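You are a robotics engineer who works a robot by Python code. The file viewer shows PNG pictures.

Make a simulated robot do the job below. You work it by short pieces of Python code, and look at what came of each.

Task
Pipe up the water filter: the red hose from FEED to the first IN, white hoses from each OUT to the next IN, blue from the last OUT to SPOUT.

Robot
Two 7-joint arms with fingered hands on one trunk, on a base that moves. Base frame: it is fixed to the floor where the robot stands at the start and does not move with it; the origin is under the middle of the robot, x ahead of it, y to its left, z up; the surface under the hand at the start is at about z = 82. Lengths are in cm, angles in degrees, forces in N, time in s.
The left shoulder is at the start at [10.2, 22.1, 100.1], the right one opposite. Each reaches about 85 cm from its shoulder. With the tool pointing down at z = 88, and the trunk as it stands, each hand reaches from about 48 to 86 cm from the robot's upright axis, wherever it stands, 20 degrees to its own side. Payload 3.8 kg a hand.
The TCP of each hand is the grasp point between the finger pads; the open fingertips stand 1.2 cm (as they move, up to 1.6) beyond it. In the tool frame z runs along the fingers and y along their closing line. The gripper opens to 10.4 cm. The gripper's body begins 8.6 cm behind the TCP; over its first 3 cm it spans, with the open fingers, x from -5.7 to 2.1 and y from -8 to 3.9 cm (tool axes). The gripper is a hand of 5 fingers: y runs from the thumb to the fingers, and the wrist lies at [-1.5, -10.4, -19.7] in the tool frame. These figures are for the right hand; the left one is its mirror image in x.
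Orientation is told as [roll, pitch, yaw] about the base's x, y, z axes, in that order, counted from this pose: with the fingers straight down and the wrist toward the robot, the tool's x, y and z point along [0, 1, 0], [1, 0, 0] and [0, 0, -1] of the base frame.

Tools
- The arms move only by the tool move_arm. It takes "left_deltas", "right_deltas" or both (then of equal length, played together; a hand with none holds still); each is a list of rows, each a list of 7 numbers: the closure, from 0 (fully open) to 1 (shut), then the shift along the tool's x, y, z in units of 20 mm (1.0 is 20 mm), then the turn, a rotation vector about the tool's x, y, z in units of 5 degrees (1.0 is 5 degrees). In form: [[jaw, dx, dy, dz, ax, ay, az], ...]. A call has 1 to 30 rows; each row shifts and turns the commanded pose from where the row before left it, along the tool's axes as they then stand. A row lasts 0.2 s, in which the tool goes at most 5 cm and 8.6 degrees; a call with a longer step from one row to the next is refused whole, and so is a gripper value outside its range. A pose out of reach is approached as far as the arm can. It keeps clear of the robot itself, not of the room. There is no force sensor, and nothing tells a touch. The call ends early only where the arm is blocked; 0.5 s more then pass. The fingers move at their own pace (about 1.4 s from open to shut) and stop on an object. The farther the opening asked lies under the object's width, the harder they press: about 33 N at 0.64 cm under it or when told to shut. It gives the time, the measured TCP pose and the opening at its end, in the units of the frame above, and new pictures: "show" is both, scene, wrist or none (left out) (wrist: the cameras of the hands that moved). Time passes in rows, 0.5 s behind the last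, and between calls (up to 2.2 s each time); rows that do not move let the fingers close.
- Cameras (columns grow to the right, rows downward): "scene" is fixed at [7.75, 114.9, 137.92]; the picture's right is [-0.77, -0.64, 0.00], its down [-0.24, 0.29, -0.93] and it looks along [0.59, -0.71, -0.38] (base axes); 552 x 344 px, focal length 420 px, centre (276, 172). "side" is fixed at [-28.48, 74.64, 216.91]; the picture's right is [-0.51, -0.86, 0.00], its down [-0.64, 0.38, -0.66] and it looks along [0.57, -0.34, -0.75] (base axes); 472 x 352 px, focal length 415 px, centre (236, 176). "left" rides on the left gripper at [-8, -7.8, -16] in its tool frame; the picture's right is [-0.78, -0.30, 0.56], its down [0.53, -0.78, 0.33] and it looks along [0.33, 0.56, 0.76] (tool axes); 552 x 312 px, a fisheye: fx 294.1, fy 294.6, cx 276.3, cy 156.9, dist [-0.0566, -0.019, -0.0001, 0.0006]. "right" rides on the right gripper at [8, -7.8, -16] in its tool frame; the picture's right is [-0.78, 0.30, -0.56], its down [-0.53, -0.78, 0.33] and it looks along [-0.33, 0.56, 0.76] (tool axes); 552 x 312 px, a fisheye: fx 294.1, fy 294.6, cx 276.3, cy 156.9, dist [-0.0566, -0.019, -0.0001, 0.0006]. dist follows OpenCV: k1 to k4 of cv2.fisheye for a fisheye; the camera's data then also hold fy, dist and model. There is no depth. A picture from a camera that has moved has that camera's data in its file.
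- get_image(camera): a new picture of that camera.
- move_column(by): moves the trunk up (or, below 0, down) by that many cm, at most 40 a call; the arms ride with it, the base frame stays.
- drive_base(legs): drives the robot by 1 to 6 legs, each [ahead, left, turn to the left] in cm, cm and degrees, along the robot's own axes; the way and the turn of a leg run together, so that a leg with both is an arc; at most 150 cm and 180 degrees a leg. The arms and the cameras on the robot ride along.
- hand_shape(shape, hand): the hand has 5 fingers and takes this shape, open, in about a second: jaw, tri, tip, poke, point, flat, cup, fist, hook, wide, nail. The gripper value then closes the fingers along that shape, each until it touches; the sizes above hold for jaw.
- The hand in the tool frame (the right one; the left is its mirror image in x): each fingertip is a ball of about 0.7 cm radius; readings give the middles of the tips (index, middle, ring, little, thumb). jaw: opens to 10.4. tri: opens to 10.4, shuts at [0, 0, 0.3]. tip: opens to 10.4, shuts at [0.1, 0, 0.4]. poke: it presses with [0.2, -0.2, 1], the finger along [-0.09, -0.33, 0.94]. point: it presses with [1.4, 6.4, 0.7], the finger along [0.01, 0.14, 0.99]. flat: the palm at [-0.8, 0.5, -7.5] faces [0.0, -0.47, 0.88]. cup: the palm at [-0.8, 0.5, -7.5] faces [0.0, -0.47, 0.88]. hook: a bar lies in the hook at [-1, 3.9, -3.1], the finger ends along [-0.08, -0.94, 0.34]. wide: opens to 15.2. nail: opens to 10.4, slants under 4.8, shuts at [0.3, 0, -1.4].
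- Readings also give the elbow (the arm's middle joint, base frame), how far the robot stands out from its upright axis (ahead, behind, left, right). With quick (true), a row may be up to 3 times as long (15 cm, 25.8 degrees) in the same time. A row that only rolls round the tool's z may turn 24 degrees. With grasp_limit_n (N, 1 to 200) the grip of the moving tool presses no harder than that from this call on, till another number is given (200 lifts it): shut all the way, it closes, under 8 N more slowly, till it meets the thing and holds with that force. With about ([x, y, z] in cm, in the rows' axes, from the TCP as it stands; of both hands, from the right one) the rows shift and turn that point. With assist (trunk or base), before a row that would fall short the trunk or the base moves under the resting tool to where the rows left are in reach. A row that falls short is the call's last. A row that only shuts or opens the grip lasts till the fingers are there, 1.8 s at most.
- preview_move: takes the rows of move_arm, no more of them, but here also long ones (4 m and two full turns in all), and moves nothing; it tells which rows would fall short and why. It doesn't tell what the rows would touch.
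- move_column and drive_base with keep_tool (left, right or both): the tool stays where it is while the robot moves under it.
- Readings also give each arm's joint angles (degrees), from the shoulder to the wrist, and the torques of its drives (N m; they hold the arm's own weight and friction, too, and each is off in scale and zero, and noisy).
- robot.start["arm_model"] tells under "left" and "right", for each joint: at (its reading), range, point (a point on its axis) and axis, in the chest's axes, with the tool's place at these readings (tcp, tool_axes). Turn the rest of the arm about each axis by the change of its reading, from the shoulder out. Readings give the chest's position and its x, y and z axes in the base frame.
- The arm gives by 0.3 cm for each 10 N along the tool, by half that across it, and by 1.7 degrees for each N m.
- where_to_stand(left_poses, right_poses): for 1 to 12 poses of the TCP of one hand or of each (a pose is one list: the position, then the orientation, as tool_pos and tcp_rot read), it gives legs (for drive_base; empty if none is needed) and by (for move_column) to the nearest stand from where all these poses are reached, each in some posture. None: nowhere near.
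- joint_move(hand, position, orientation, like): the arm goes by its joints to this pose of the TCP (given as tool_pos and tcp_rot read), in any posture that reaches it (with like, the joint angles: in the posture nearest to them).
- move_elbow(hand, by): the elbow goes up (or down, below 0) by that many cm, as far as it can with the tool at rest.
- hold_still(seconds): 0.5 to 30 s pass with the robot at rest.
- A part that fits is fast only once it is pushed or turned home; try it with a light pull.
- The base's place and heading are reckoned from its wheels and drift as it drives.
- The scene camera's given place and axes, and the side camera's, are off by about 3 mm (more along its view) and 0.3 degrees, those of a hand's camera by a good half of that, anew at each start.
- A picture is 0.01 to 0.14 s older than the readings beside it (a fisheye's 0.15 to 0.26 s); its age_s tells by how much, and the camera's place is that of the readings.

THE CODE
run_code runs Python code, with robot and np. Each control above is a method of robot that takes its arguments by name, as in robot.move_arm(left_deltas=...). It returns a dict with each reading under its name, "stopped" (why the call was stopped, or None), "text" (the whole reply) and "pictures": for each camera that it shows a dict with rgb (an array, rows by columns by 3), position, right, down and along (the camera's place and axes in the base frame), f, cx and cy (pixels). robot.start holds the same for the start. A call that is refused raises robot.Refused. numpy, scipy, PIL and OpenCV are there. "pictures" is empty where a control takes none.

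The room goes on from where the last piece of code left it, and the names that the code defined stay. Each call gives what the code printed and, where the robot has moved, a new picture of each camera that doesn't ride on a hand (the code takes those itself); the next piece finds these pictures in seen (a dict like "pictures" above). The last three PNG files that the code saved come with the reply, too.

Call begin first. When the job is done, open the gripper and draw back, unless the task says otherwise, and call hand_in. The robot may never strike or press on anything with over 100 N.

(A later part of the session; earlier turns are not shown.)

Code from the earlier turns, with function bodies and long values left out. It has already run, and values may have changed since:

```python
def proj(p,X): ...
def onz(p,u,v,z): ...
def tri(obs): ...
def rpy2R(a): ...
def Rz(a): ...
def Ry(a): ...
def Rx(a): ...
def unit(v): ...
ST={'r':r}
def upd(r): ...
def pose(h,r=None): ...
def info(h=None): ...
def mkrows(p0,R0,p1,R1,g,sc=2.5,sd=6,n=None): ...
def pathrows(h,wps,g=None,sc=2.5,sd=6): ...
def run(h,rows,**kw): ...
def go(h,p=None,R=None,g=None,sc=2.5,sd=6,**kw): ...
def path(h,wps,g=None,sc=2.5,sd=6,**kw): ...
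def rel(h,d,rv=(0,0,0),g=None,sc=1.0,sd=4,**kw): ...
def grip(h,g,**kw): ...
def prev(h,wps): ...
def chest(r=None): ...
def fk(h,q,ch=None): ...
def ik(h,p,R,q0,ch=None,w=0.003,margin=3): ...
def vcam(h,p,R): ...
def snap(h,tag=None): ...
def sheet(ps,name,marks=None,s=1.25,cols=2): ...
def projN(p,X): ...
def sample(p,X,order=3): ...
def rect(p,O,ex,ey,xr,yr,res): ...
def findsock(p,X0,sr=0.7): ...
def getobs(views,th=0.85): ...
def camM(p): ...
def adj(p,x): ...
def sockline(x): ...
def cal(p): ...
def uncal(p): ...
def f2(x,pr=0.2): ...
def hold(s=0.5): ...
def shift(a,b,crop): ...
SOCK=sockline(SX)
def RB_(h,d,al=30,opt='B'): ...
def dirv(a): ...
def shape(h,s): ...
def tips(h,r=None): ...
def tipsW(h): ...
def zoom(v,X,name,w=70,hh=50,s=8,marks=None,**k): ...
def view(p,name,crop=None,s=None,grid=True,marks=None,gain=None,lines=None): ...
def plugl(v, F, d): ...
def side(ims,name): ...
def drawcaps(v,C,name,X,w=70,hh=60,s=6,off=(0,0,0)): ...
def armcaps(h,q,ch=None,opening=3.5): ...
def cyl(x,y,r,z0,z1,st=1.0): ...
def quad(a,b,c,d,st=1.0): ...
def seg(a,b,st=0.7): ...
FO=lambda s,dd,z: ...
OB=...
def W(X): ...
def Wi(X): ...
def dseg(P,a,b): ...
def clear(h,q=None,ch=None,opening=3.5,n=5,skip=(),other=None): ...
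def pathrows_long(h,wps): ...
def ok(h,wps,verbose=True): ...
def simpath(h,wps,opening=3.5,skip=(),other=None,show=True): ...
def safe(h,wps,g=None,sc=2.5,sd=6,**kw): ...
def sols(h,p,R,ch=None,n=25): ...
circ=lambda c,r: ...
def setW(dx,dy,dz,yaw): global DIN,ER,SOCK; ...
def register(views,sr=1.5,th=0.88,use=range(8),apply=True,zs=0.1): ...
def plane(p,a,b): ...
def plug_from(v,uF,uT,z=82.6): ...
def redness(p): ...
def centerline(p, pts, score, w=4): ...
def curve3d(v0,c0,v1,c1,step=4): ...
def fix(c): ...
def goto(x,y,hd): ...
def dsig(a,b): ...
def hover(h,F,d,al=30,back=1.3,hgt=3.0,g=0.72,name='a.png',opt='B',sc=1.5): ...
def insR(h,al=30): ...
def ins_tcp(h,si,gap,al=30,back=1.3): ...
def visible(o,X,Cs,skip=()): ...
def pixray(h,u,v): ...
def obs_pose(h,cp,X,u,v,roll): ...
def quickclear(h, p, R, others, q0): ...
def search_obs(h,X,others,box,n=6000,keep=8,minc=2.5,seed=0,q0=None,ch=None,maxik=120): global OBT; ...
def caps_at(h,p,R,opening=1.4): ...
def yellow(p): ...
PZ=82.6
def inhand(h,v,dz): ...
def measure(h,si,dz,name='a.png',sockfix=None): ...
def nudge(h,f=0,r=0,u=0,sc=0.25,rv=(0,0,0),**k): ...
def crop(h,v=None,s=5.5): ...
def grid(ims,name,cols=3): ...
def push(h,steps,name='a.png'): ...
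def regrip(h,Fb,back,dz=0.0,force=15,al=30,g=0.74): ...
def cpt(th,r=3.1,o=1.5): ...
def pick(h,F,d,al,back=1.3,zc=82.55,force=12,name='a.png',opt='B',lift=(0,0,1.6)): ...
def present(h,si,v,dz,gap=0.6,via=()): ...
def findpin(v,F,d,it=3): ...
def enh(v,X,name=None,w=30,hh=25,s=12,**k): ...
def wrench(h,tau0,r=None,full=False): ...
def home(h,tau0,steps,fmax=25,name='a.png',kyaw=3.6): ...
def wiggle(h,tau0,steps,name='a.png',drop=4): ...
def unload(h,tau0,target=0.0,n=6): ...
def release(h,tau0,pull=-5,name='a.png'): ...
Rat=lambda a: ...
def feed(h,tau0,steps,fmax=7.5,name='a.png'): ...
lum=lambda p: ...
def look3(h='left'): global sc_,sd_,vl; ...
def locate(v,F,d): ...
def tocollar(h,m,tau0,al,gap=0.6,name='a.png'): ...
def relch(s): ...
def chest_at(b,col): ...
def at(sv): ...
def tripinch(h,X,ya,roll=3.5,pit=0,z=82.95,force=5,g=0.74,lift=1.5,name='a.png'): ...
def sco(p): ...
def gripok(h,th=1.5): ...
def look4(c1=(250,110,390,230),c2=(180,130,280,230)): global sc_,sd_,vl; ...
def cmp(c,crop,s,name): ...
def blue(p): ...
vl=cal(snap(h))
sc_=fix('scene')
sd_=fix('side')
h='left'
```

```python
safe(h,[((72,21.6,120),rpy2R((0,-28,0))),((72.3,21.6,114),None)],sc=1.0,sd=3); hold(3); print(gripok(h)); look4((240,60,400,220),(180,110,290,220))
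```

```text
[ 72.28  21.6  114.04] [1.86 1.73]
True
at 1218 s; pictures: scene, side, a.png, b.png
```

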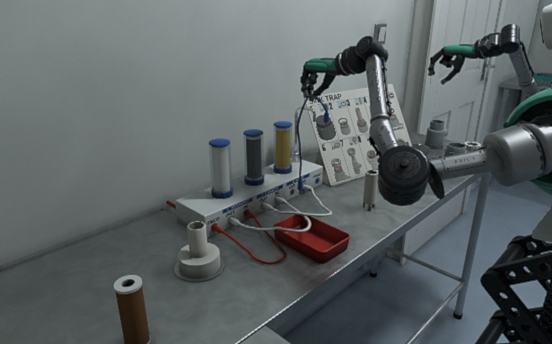

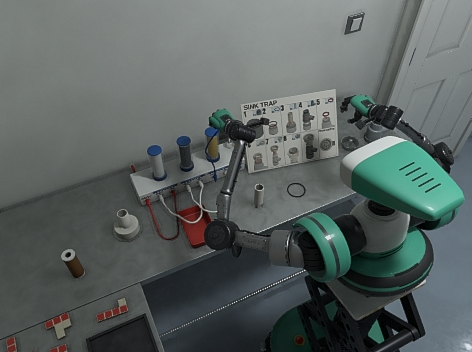

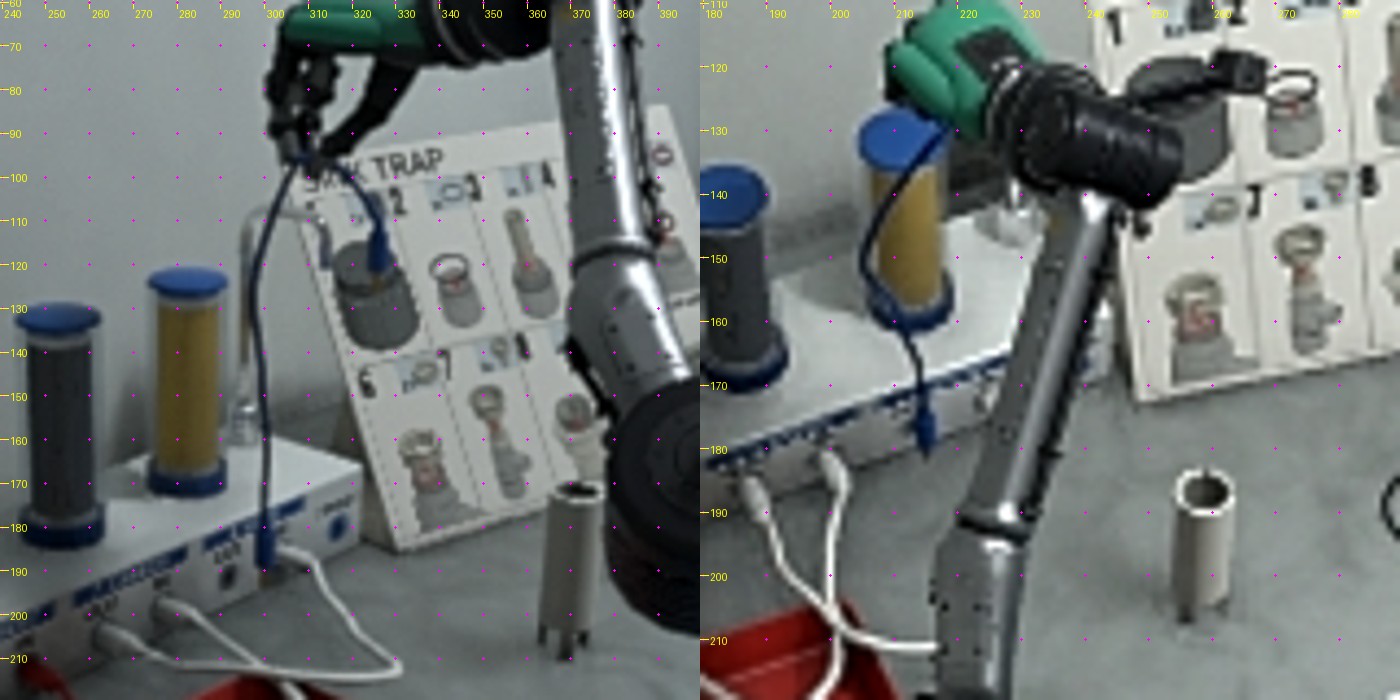

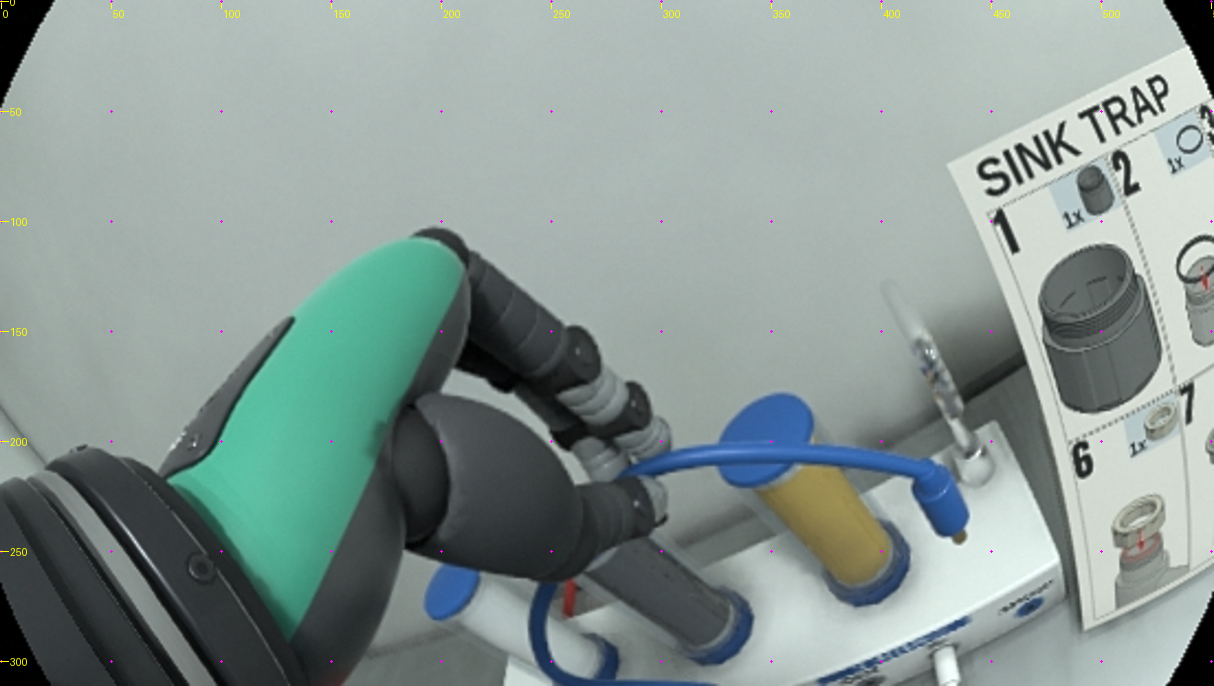

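```python
print(tri([(sc_,299.8,193.5),(sd_,215,182.3)]))
print(tri([(sc_,300.2,186),(sd_,215,177)]))
print(tri([(sc_,325.7,125.5),(vl,435.5,246)]))
for uv in [(310,188),(315,194),(320,201),(326,207),(330.5,212)]: print(uv,onz(sc_,*uv,82.4),onz(sc_,*uv,83.2))
```

```text
(array([72.02, 25.24, 85.23]), [0.17, 0.11])
(array([72.6 , 24.67, 87.42]), [0.63, 0.46])
(array([ 71.35,  13.98, 103.36]), [0.55, 1.72])
(310, 188) [75.59 15.01 82.4 ] [74.59 16.46 83.2 ]
(315, 194) [71.83 17.65 82.4 ] [70.89 19.06 83.2 ]
(320, 201) [67.92 20.68 82.4 ] [67.04 22.04 83.2 ]
(326, 207) [64.4 22.8 82.4] [63.56 24.13 83.2 ]
(330.5, 212) [61.73 24.56 82.4 ] [60.93 25.87 83.2 ]
at 1218 s; pictures: none, as the robot has not moved
```

```python
safe(h,[((73.2,21.3,111.2),None)],sc=0.5); hold(1.5)
safe(h,[((73.0,21.3,110.6),None),((71,21.3,109.5),None),((67,21.5,107),rpy2R((0,-28,5)))],sc=0.6,sd=3); hold(1); print(gripok(h)); look4((250,90,400,230),(180,110,290,220))
```

```text
[ 66.92  21.42 107.08] [1.86 1.73]
True
at 1225 s; pictures: scene, side, a.png, b.png
```

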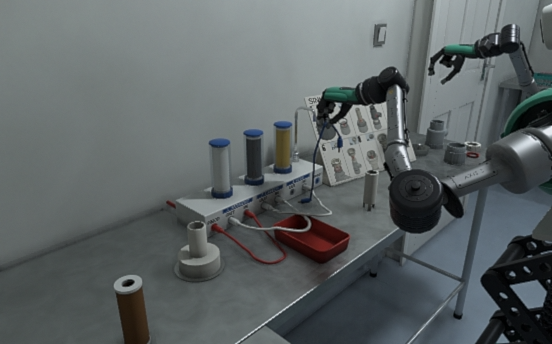

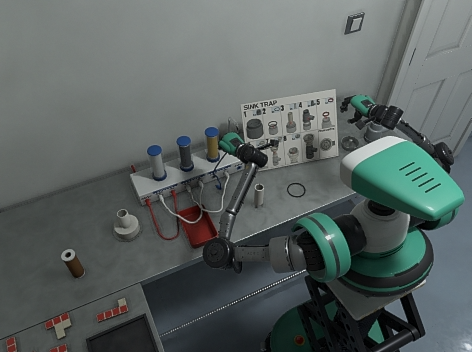

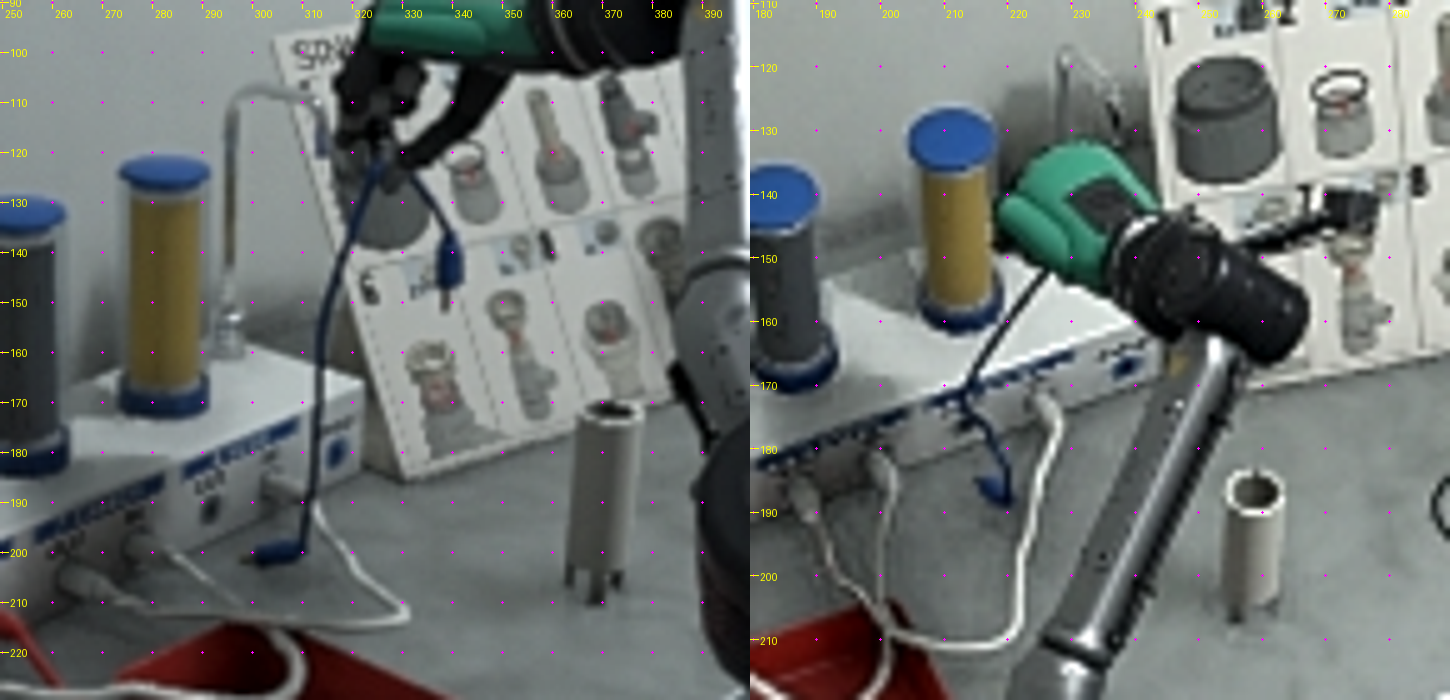

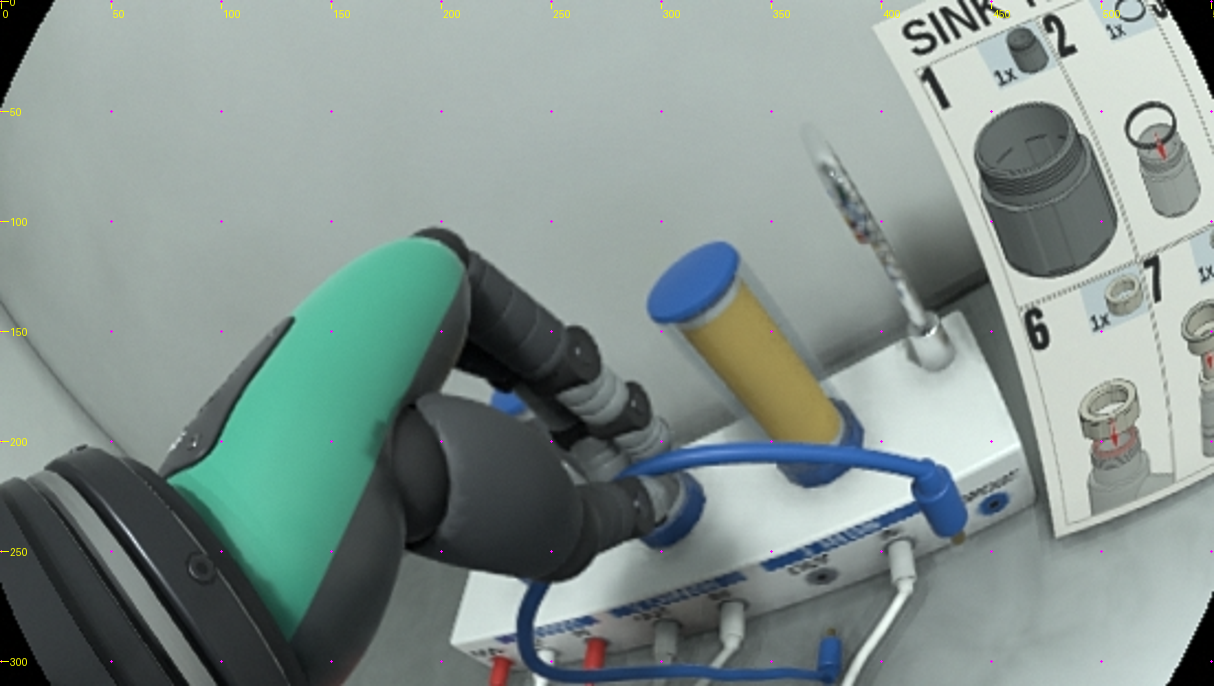

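```python
print(onz(vl,378,286,PZ),onz(vl,376.5,304,PZ)); print(onz(sc_,297.5,202,PZ),onz(sc_,309,199.5,PZ))
simpath(h,[((61,22,104),rpy2R((-7,-25,30))),((58,21.5,100),rpy2R((-12,-22,55))),((61,19,96),rpy2R((-15,-20,62))),((66.5,16.5,94),rpy2R((-15,-20,62)))],opening=1,other=armcaps('right',ST['r']['right_joint angles']))
```

```text
[72.72 24.04 82.6 ] [69.99 24.63 82.6 ]
[72.4  25.82 82.6 ] [70.78 22.29 82.6 ]
[ 61.  22. 104.] q [  56.   48.  -37.  131.   11. -108.   71.] err 0.0 [(11.1, 'th2', 'tube'), (12.2, 'th1', 'tube'), (13.4, 'idx2', 'hous'), (13.4, 'idx2', 'tube')]
[ 58.   21.5 100. ] q [ 119.   49. -110.  128.   47. -112.  131.] err 0.0 [(6.6, 'th2', 'tube'), (8.0, 'th1', 'tube'), (9.0, 'idx2', 'tube')]
[61. 19. 96.] q [ 112.   40. -110.  117.   47. -111.  140.] err 0.0 [(3.8, 'th2', 'tube'), (4.1, 'th1', 'tube'), (6.5, 'curl2', 'tube')]
[66.5 16.5 94. ] q [ 109.   32. -110.  102.   45. -106.  137.] err 0.0 [(4.2, 'th1', 'tube'), (4.8, 'th2', 'tube'), (5.9, 'curl2', 'tube'), (6.5, 'palm2', 'tube')]
at 1225 s; pictures: none, as the robot has not moved
```

```python
safe(h,[((63,22,104.5),rpy2R((-5,-26,22))),((60.5,22,101.5),rpy2R((-10,-23,42)))],sc=0.6,sd=3); hold(1); print(gripok(h),ST['r']['left_joint angles']); look4((270,100,400,230),(190,130,280,225))
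```

```text
[ 60.57  21.95 101.53] [1.86 1.73]
True [63.7, 48.9, -49.6, 128.8, 12.3, -115.0, 86.7]
at 1230 s; pictures: scene, side, a.png, b.png
```

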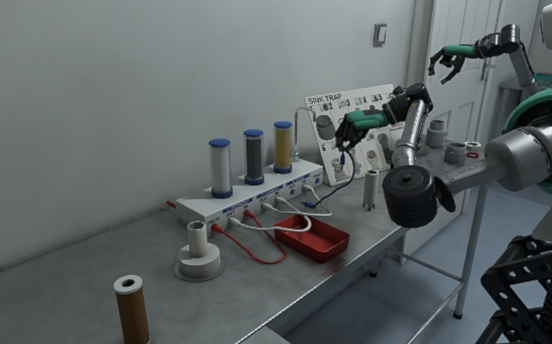

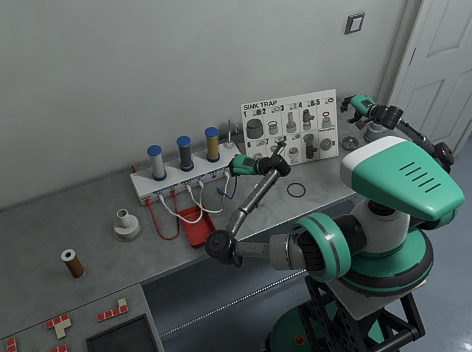

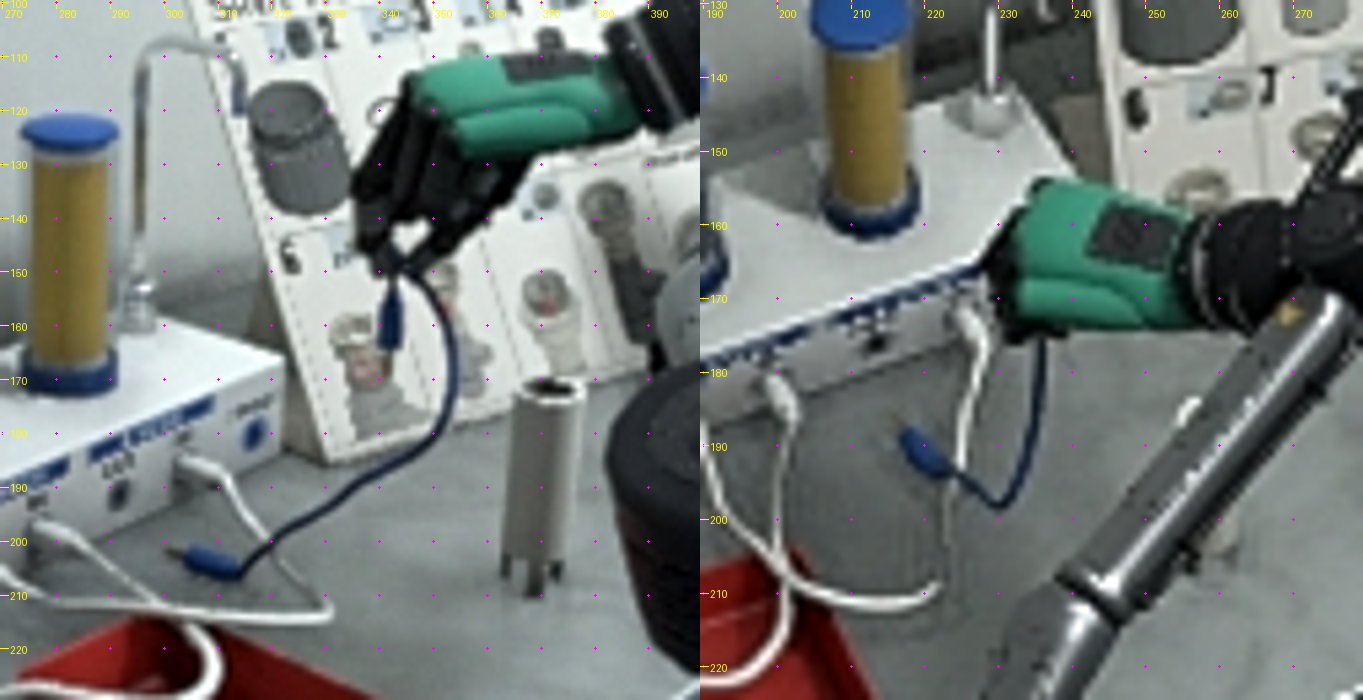

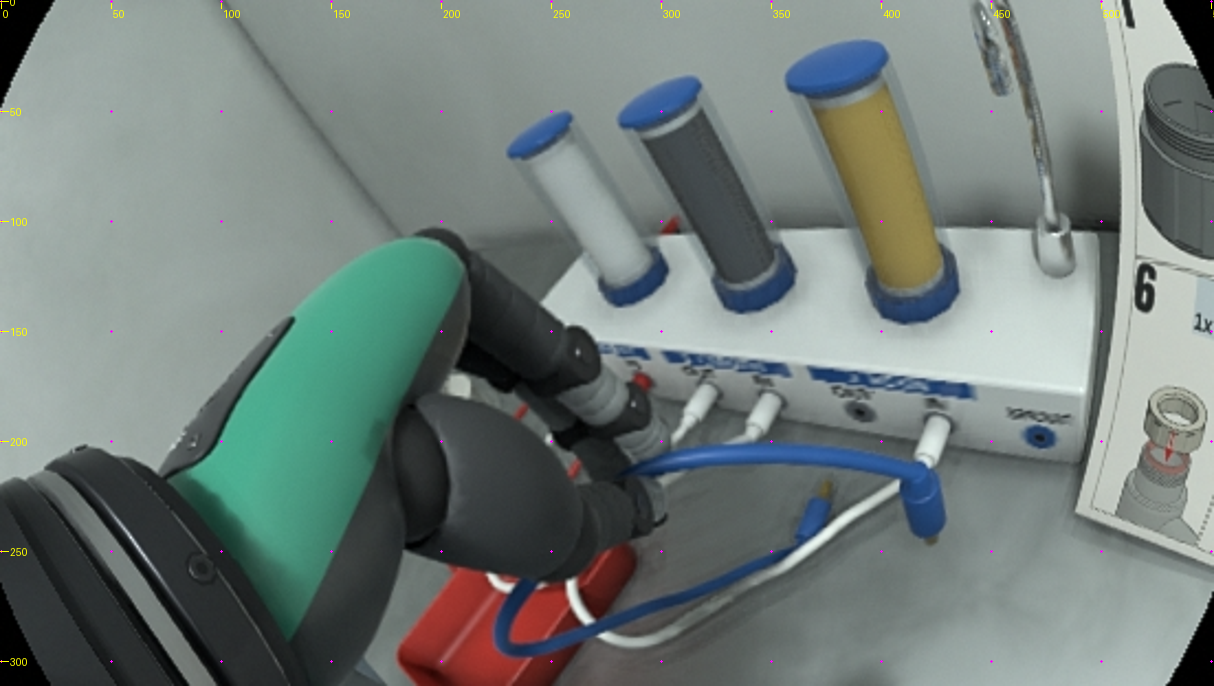

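```python
print('Y',onz(vl,376.5,218,PZ),onz(vl,365.5,243,PZ))
print('X',tri([(sc_,341.5,168),(vl,423,246.5)]))
# hose curve from wrist + scene
def epi(v,uv,other,zs):
    for z in zs: X=onz(v,*uv,z); print(uv,X,proj(other,X))
epi(sd_,(230,198.5),sc_,[84,86,88,90]); epi(sd_,(234.5,188),sc_,[90,92,94,96])
print('white', [onz(vl,*uv,82.5) for uv in [(400,226),(365,248),(330,272),(300,289)]])
print('white', [tri([(sc_,*a),(sd_,*b)]) for a,b in [((330.5,212.5),(221.5,209))]])
```

```text
Y [71.97 24.83 82.6 ] [68.08 24.9  82.6 ]
X (array([64.62, 14.8 , 91.88]), [0.62, 2.11])
(230, 198.5) [62.21 23.62 84.  ] [331.18 205.24]
(230, 198.5) [60.83 24.39 86.  ] [334.24 201.21]
(230, 198.5) [59.45 25.17 88.  ] [337.4  197.02]
(230, 198.5) [58.08 25.94 90.  ] [340.69 192.68]
(234.5, 188) [61.79 21.76 90.  ] [337.2  184.14]
(234.5, 188) [60.35 22.6  92.  ] [340.46 179.81]
(234.5, 188) [58.92 23.44 94.  ] [343.84 175.3 ]
(234.5, 188) [57.48 24.28 96.  ] [347.35 170.62]
white [array([71.3 , 21.15, 82.5 ]), array([67.42, 24.72, 82.5 ]), array([63.1, 27.9, 82.5]), array([59.62, 30.75, 82.5 ])]
white [(array([58.51, 29.66, 85.34]), [0.38, 0.24])]
at 1230 s; pictures: none, as the robot has not moved
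```

```python
wps=[((63,21,98),rpy2R((-12,-22,50))),((67,18.3,94),rpy2R((-13,-21,56)))]
simpath(h,wps,opening=1)
safe(h,wps,sc=0.6,sd=2); hold(1.5); print(gripok(h),ST['r']['left_joint angles']); look4((270,120,400,230),(190,130,280,225))
```

```text
[63. 21. 98.] q [  85.   50.  -78.  120.   23. -112.  109.] err 0.0 [(6.6, 'th1', 'tube'), (6.9, 'th2', 'tube'), (9.8, 'curl2', 'tube')]
[67.  18.3 94. ] q [  83.   39.  -80.  105.   20. -111.  114.] err 0.0 [(5.6, 'th1', 'tube'), (6.4, 'th2', 'tube'), (6.9, 'palm2', 'tube'), (8.3, 'curl2', 'tube')]
[66.85 18.4  93.98] [1.86 1.73]
True [68.5, 35.0, -63.8, 105.3, 6.1, -113.7, 102.8]
at 1235 s; pictures: scene, side, a.png, b.png
```

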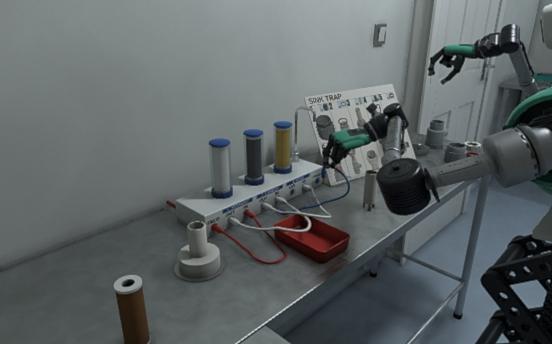

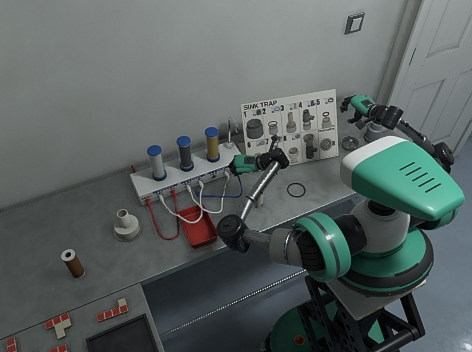

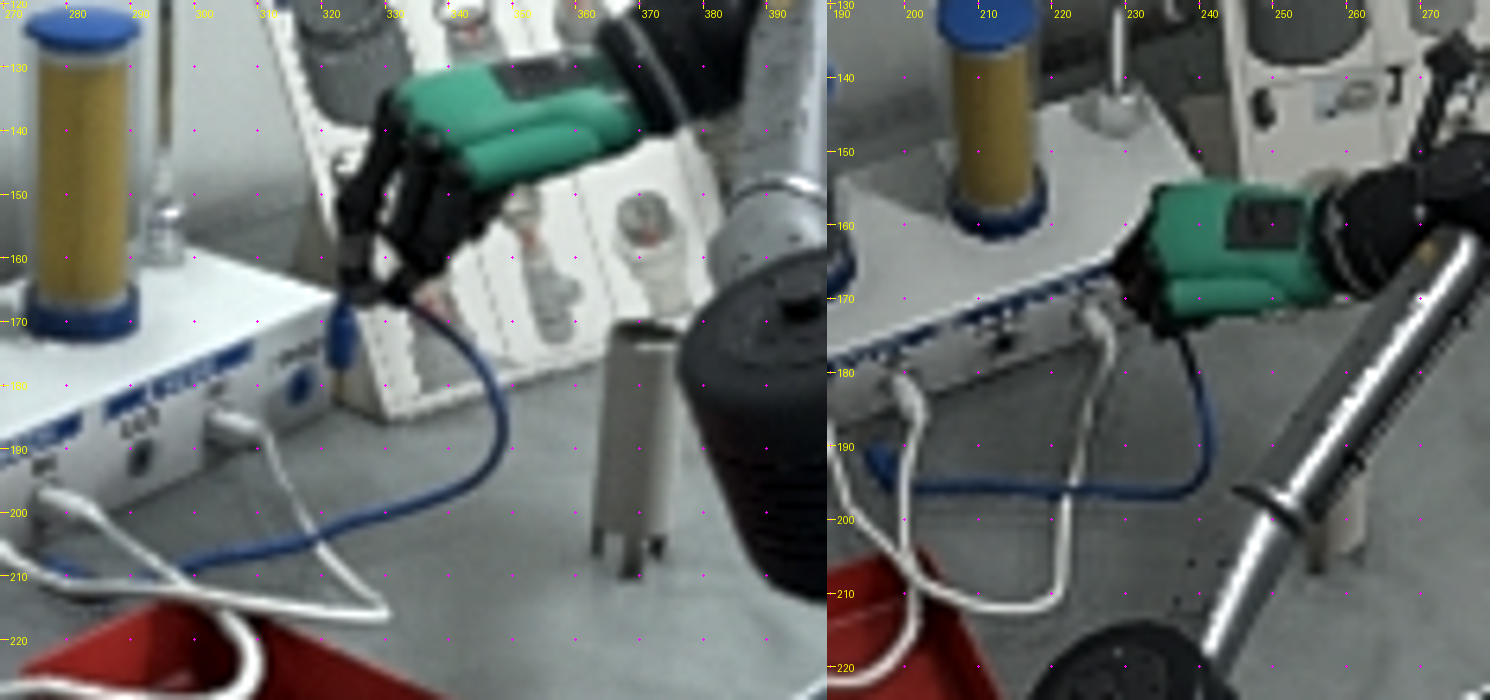

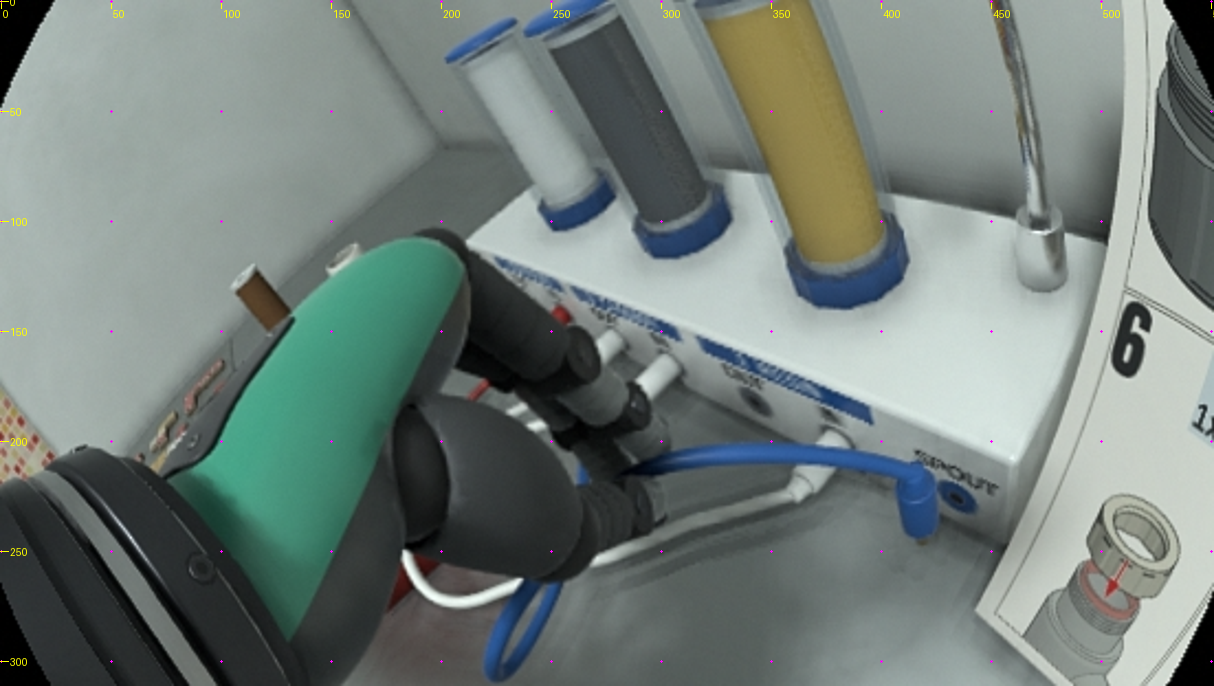

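```python
def dens(pts,step=0.5):
    pts=np.array(pts,float); s=np.r_[0,np.cumsum(np.linalg.norm(np.diff(pts,axis=0),axis=1))]; t=np.arange(0,s[-1],step)
    return np.c_[np.interp(t,s,pts[:,0]),np.interp(t,s,pts[:,1])]
cs=[(285,210.5),(298,208.5),(310,206),(320,203.5),(331,199.5),(341,196.5),(346.5,193),(348.5,186),(346.5,178),(341,171),(334,167)]
cd=[(198.5,195.5),(207,196),(215,196.3),(225,196.5),(235,197),(239.5,195),(241.3,190),(240.5,183),(238,176)]
D=dens(cd)
for uv in cs:
    best=min(((tri([(sc_,*uv),(sd_,*q)]),tuple(q)) for q in D),key=lambda t:t[0][1][0]); print(uv,best)
print('Ytip',onz(sd_,194.3,188,PZ),onz(sd_,198.3,195.5,PZ)); print('X',tri([(sc_,323,182),(vl,418.5,247)]))
```

```text
(285, 210.5) ((array([70.53, 33.88, 83.56]), [0.51, 0.33]), (np.float64(198.5), np.float64(195.5)))
(298, 208.5) ((array([68.14, 31.3 , 84.05]), [0.02, 0.03]), (np.float64(206.48619498539998), np.float64(195.96977617561177)))
(310, 206) ((array([66.03, 28.5 , 84.4 ]), [0.1, 0.06]), (np.float64(214.97969806297112), np.float64(196.29923867736142)))
(320, 203.5) ((array([64.13, 26.48, 85.04]), [0.07, 0.06]), (np.float64(221.47838824507946), np.float64(196.4295677649016)))
(331, 199.5) ((array([67.47, 15.25, 80.99]), [0.03, 0.02]), (np.float64(240.93362707254744), np.float64(186.7942368847901)))
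(341, 196.5) ((array([62.02, 18.82, 85.03]), [0.05, 0.05]), (np.float64(240.3606058568009), np.float64(192.60942817555306)))
(346.5, 193) ((array([59.19, 20.91, 87.79]), [0.2, 0.16]), (np.float64(239.51380718611904), np.float64(194.96164670522487)))
(348.5, 186) ((array([56.46, 24.88, 92.05]), [0.04, 0.02]), (np.float64(234.4658590553003), np.float64(196.973292952765)))
(346.5, 178) ((array([60.05, 19.87, 91.72]), [0.02, 0.01]), (np.float64(240.87685377696707), np.float64(186.29747054846192)))
(341, 171) ((array([54.6 , 32.48, 99.21]), [0.05, 0.03]), (np.float64(218.97888809512943), np.float64(196.3795777619026)))
(334, 167) ((array([ 54.73,  35.61, 101.17]), [0.08, 0.04]), (np.float64(210.98250760013443), np.float64(196.14934403500504)))
Ytip [75.58 33.26 82.6 ] [71.13 33.64 82.6 ]
X (array([72.63, 12.19, 84.35]), [0.06, 0.22])
at 1235 s; pictures: none, as the robot has not moved
```

```python
for R_ in [(-13,-21,56),(-15,-20,66),(-10,-30,60),(-20,-10,60)]:
    print(R_); simpath(h,[((67.3,18.3,91.4),None),((64,19,89.3),rpy2R(R_)),((63,19.5,88),rpy2R(R_))],opening=3)
```

```text
(-13, -21, 56)
[67.3 18.3 91.4] q [  66.   35.  -65.  103.    5. -111.  105.] err 0.0 [(4.5, 'palm2', 'tube'), (4.6, 'th1', 'tube'), (4.9, 'base', 'tube')]
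[64.  19.  89.3] q [  72.   41.  -78.  110.   12. -112.  116.] err 0.0 [(0.8, 'th1', 'tube'), (2.1, 'palm2', 'tube'), (2.5, 'th2', 'tube')]
[63.  19.5 88. ] q [  71.   42.  -79.  112.   11. -112.  118.] err 0.0 [(-0.5, 'th1', 'tube'), (1.0, 'palm2', 'tube'), (1.3, 'base', 'tube')]
(-15, -20, 66)
[67.3 18.3 91.4] q [  66.   35.  -65.  103.    5. -111.  105.] err 0.0 [(4.5, 'palm2', 'tube'), (4.6, 'th1', 'tube'), (4.9, 'base', 'tube')]
[64.  19.  89.3] q [  94.   37. -101.  105.   34. -112.  138.] err 0.0 [(1.7, 'palm2', 'tube'), (1.7, 'th1', 'tube'), (2.6, 'curl2', 'tube')]
[63.  19.5 88. ] q [  93.   38. -102.  107.   33. -112.  140.] err 0.0 [(0.3, 'th1', 'tube'), (0.5, 'palm2', 'tube'), (1.3, 'base', 'tube')]
(-10, -30, 60)
[67.3 18.3 91.4] q [  66.   35.  -65.  103.    5. -111.  105.] err 0.0 [(4.5, 'palm2', 'tube'), (4.6, 'th1', 'tube'), (4.9, 'base', 'tube')]
[64.  19.  89.3] q [  40.   19.  -44.  104.  -37. -112.   83.] err 0.0 [(1.1, 'palm2', 'tube'), (1.2, 'th1', 'tube'), (1.6, 'base', 'tube')]
[63.  19.5 88. ] q [  38.   20.  -44.  106.  -37. -112.   85.] err 0.0 [(-0.2, 'palm2', 'tube'), (-0.1, 'th1', 'tube'), (0.4, 'base', 'tube')]
(-20, -10, 60)
[67.3 18.3 91.4] q [  66.   35.  -65.  103.    5. -111.  105.] err 0.0 [(4.5, 'palm2', 'tube'), (4.6, 'th1', 'tube'), (4.9, 'base', 'tube')]
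[64.  19.  89.3] q [  58.   41.  -58.  113.   11. -108.  114.] err 0.0 [(1.3, 'th1', 'tube'), (2.7, 'th2', 'tube'), (2.8, 'palm2', 'tube')]
[63.  19.5 88. ] q [  56.   43.  -59.  115.   10. -108.  116.] err 0.0 [(0.2, 'th1', 'tube'), (1.9, 'th2', 'tube'), (2.0, 'palm2', 'tube')]
at 1235 s; pictures: none, as the robot has not moved
```

```python
for R_ in [(0,-20,60),(8,-15,60),(8,-15,68)]:
    print(R_); simpath(h,[((67.3,18.3,91.4),None),((65,19,90),rpy2R(R_))],opening=3)
print(clear(h))
```

```text
(0, -20, 60)
[67.3 18.3 91.4] q [  66.   35.  -65.  103.    5. -111.  105.] err 0.0 [(4.5, 'palm2', 'tube'), (4.6, 'th1', 'tube'), (4.9, 'base', 'tube')]
[65. 19. 90.] q [  99.   31. -104.   95.   44. -112.  125.] err 0.0 [(3.6, 'th1', 'tube'), (4.1, 'palm2', 'tube'), (4.3, 'curl2', 'tube')]
(8, -15, 60)
[67.3 18.3 91.4] q [  66.   35.  -65.  103.    5. -111.  105.] err 0.0 [(4.5, 'palm2', 'tube'), (4.6, 'th1', 'tube'), (4.9, 'base', 'tube')]
[65. 19. 90.] q [ 101.   28. -104.   88.   52. -112.  118.] err 0.0 [(4.2, 'th1', 'tube'), (5.1, 'palm2', 'tube'), (5.2, 'th2', 'tube'), (5.3, 'curl2', 'tube')]
(8, -15, 68)
[67.3 18.3 91.4] q [  66.   35.  -65.  103.    5. -111.  105.] err 0.0 [(4.5, 'palm2', 'tube'), (4.6, 'th1', 'tube'), (4.9, 'base', 'tube')]
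[65. 19. 90.] q [ 105.   23. -110.   81.   62. -112.  124.] err 0.0 [(4.8, 'th1', 'tube'), (5.2, 'curl2', 'tube'), (5.2, 'palm2', 'tube')]
[(5.1, 'th1', 'tube'), (6.0, 'th2', 'tube'), (7.0, 'palm2', 'tube'), (7.1, 'curl2', 'tube'), (7.5, 'base', 'tube')]
at 1235 s; pictures: none, as the robot has not moved
```

```python
wps=[((67.5,18.2,91.5),None),((66.6,18.5,90.8),rpy2R((-11,-19,57))),((64.8,19,90),rpy2R((-3,-14,58)))]
simpath(h,wps,opening=3)
safe(h,wps[:1],sc=0.4,sd=2); hold(1.0); safe(h,wps[1:],sc=0.4,sd=1.5); hold(1); print(gripok(h),ST['r']['left_joint angles'],clear(h)); look4((270,120,400,230),(190,130,280,225))
```

```text
[67.5 18.2 91.5] q [  67.   34.  -65.  103.    5. -111.  105.] err 0.0 [(4.6, 'palm2', 'tube'), (4.9, 'th1', 'tube'), (5.0, 'base', 'tube')]
[66.6 18.5 90.8] q [  73.   37.  -73.  103.   14. -112.  111.] err 0.0 [(4.1, 'th1', 'tube'), (4.2, 'palm2', 'tube'), (4.8, 'base', 'tube')]
[64.8 19.  90. ] q [  88.   37.  -89.  100.   36. -112.  118.] err 0.0 [(3.1, 'th1', 'tube'), (4.1, 'th2', 'tube'), (4.5, 'palm2', 'tube')]
[64.72 19.   90.  ] [1.86 1.73]
True [80.1, 36.3, -78.8, 100.1, 27.4, -115.2, 112.4] [(3.0, 'th1', 'tube'), (4.0, 'th2', 'tube'), (4.5, 'palm2', 'tube'), (4.7, 'curl2', 'tube'), (5.2, 'base', 'tube')]
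at 1242 s; pictures: scene, side, a.png, b.png
```

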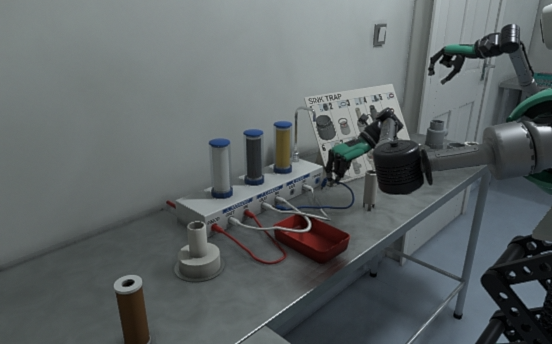

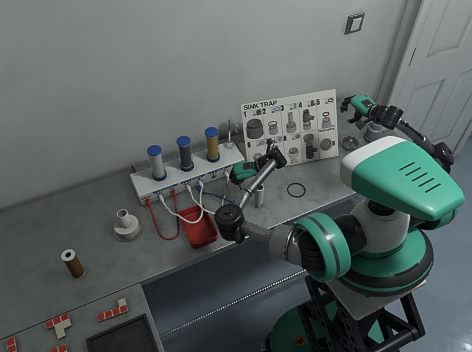

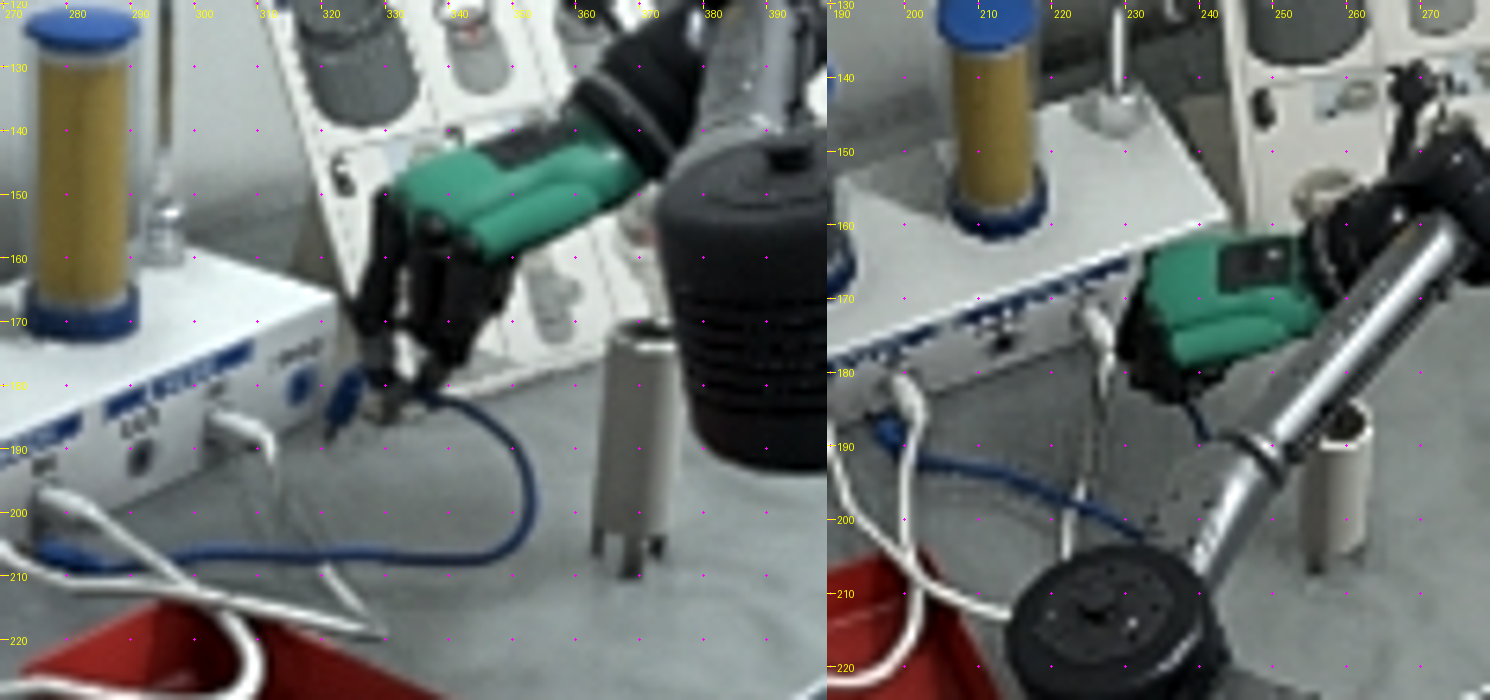

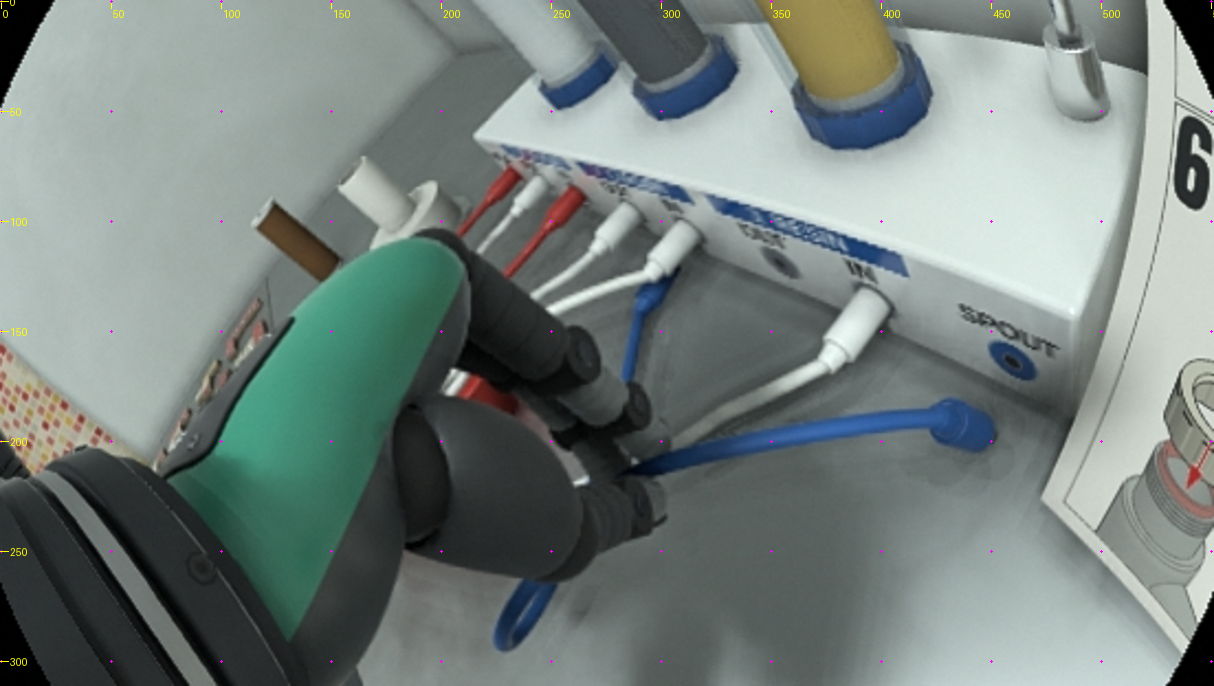

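```python
print('tip',onz(sc_,321,189,82.1)); print('top',tri([(sc_,325.7,177.5),(vl,431,188)])); print('mid',tri([(sc_,323.5,182),(vl,440,193)]))
print('Y',onz(sd_,195.5,185.5,PZ),onz(sd_,199.5,191,PZ),onz(vl,292,138,PZ))
print('knee',tri([(sc_,350,205),(vl,228,294)]))
```

```text
tip [72.84 12.85 82.1 ]
top (array([71.56, 12.51, 86.32]), [0.08, 0.4])
mid (array([72.28, 12.39, 84.5 ]), [0.18, 0.8])
Y [76.55 32.21 82.6 ] [73.03 32.11 82.6 ] [72.36 31.92 82.6 ]
knee (array([56.37, 22.57, 85.52]), [1.56, 4.52])
at 1242 s; pictures: none, as the robot has not moved
```

```python
wps=[((63.2,19.8,89.3),rpy2R((5,-11,60)))]
simpath(h,wps,opening=3.2)
safe(h,wps,sc=0.3,sd=1.2); hold(1); print(gripok(h),ST['r']['left_joint angles'],clear(h)); look4((270,120,400,230),(190,130,280,225))
```

```text
[63.2 19.8 89.3] q [  97.   35.  -98.   96.   50. -112.  120.] err 0.0 [(2.2, 'th1', 'tube'), (3.2, 'th2', 'tube'), (4.5, 'curl2', 'tube')]
[63.29 19.77 89.44] [1.86 1.73]
True [90.1, 35.1, -89.8, 95.5, 43.5, -115.5, 115.8] [(2.2, 'th1', 'tube'), (3.2, 'th2', 'tube'), (4.5, 'curl2', 'tube'), (4.7, 'palm2', 'tube'), (5.3, 'base', 'tube')]
at 1245 s; pictures: scene, side, a.png, b.png
```

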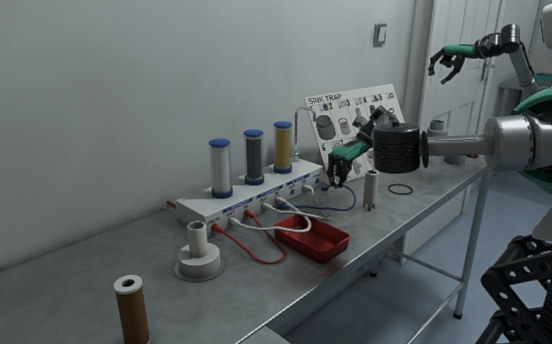

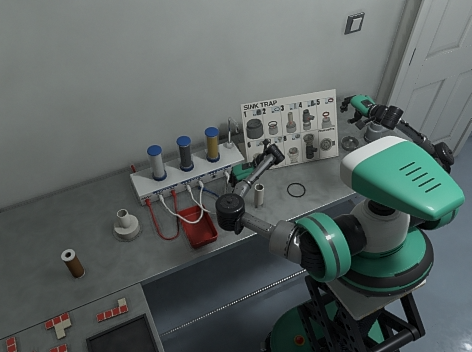

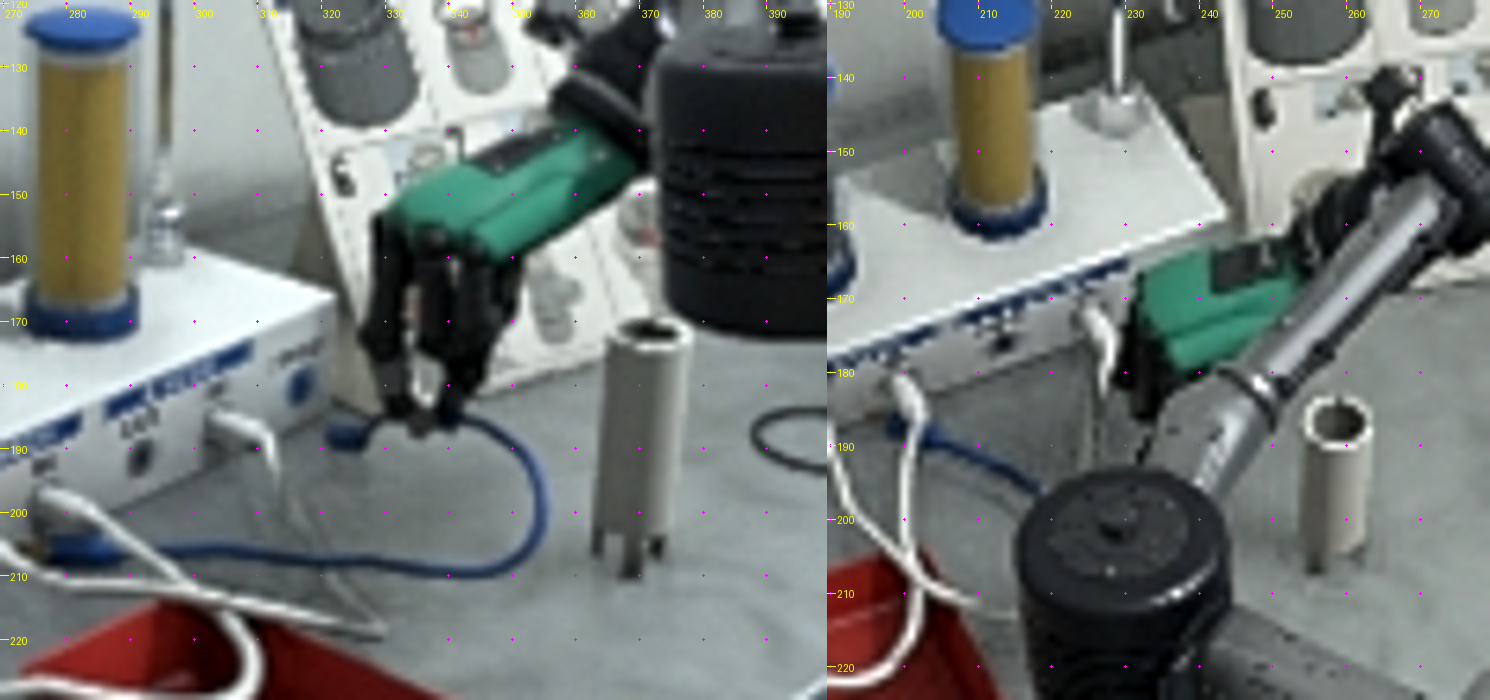

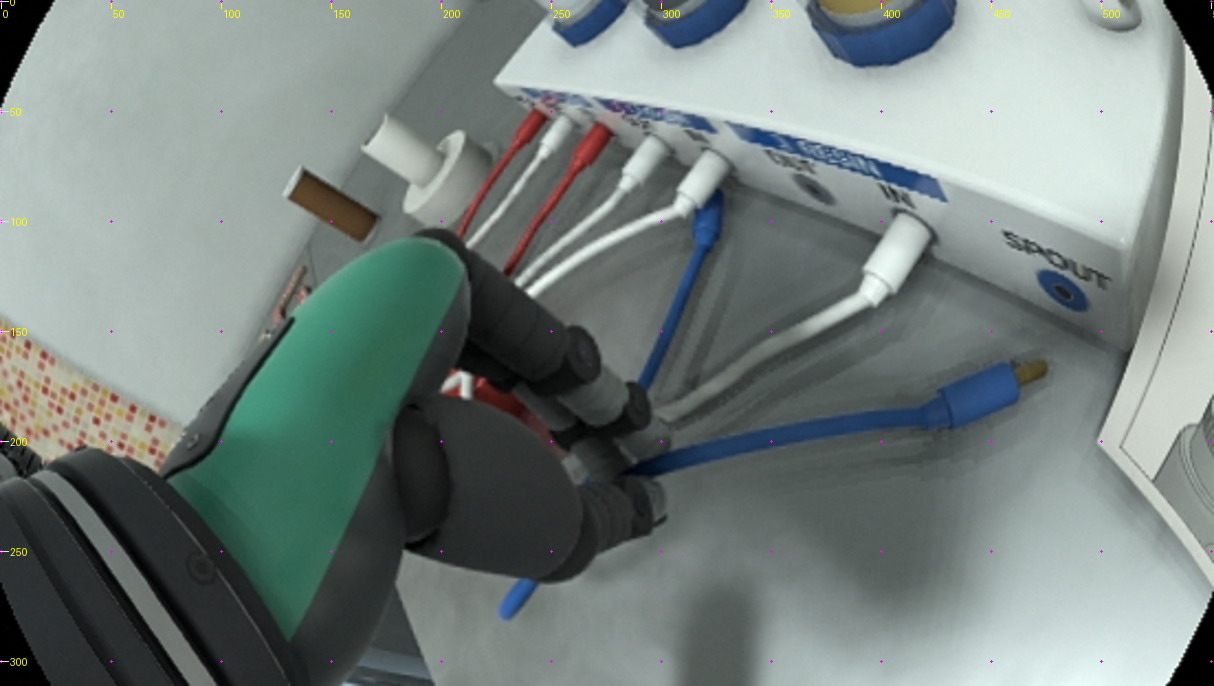

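```python
print('X',onz(vl,475,166.5,PZ),onz(vl,429,186,PZ),'Y',onz(vl,323,87,PZ),onz(vl,320,110,PZ))
wps=[((61.5,21.3,88.6),rpy2R((3,-10,62)))]
simpath(h,wps,opening=3.2)
safe(h,wps,sc=0.3,sd=1.2); hold(1); print(gripok(h),ST['r']['left_joint angles'],clear(h)); look4((270,120,400,230),(190,130,280,225))
```

```text
X [73.09 11.96 82.6 ] [70.27 14.74 82.6 ] Y [75.46 31.58 82.6 ] [72.7  29.88 82.6 ]
[61.5 21.3 88.6] q [  96.   40.  -98.  101.   49. -112.  123.] err 0.0 [(1.0, 'th1', 'tube'), (2.0, 'th2', 'tube'), (4.0, 'palm2', 'tube')]
[61.45 21.23 88.48] [1.86 1.73]
True [100.2, 38.8, -103.7, 101.4, 53.3, -109.1, 125.6] [(0.8, 'th1', 'tube'), (1.8, 'th2', 'tube'), (3.9, 'palm2', 'tube'), (4.2, 'base', 'tube'), (4.3, 'palm1', 'tube')]
at 1249 s; pictures: scene, side, a.png, b.png
```

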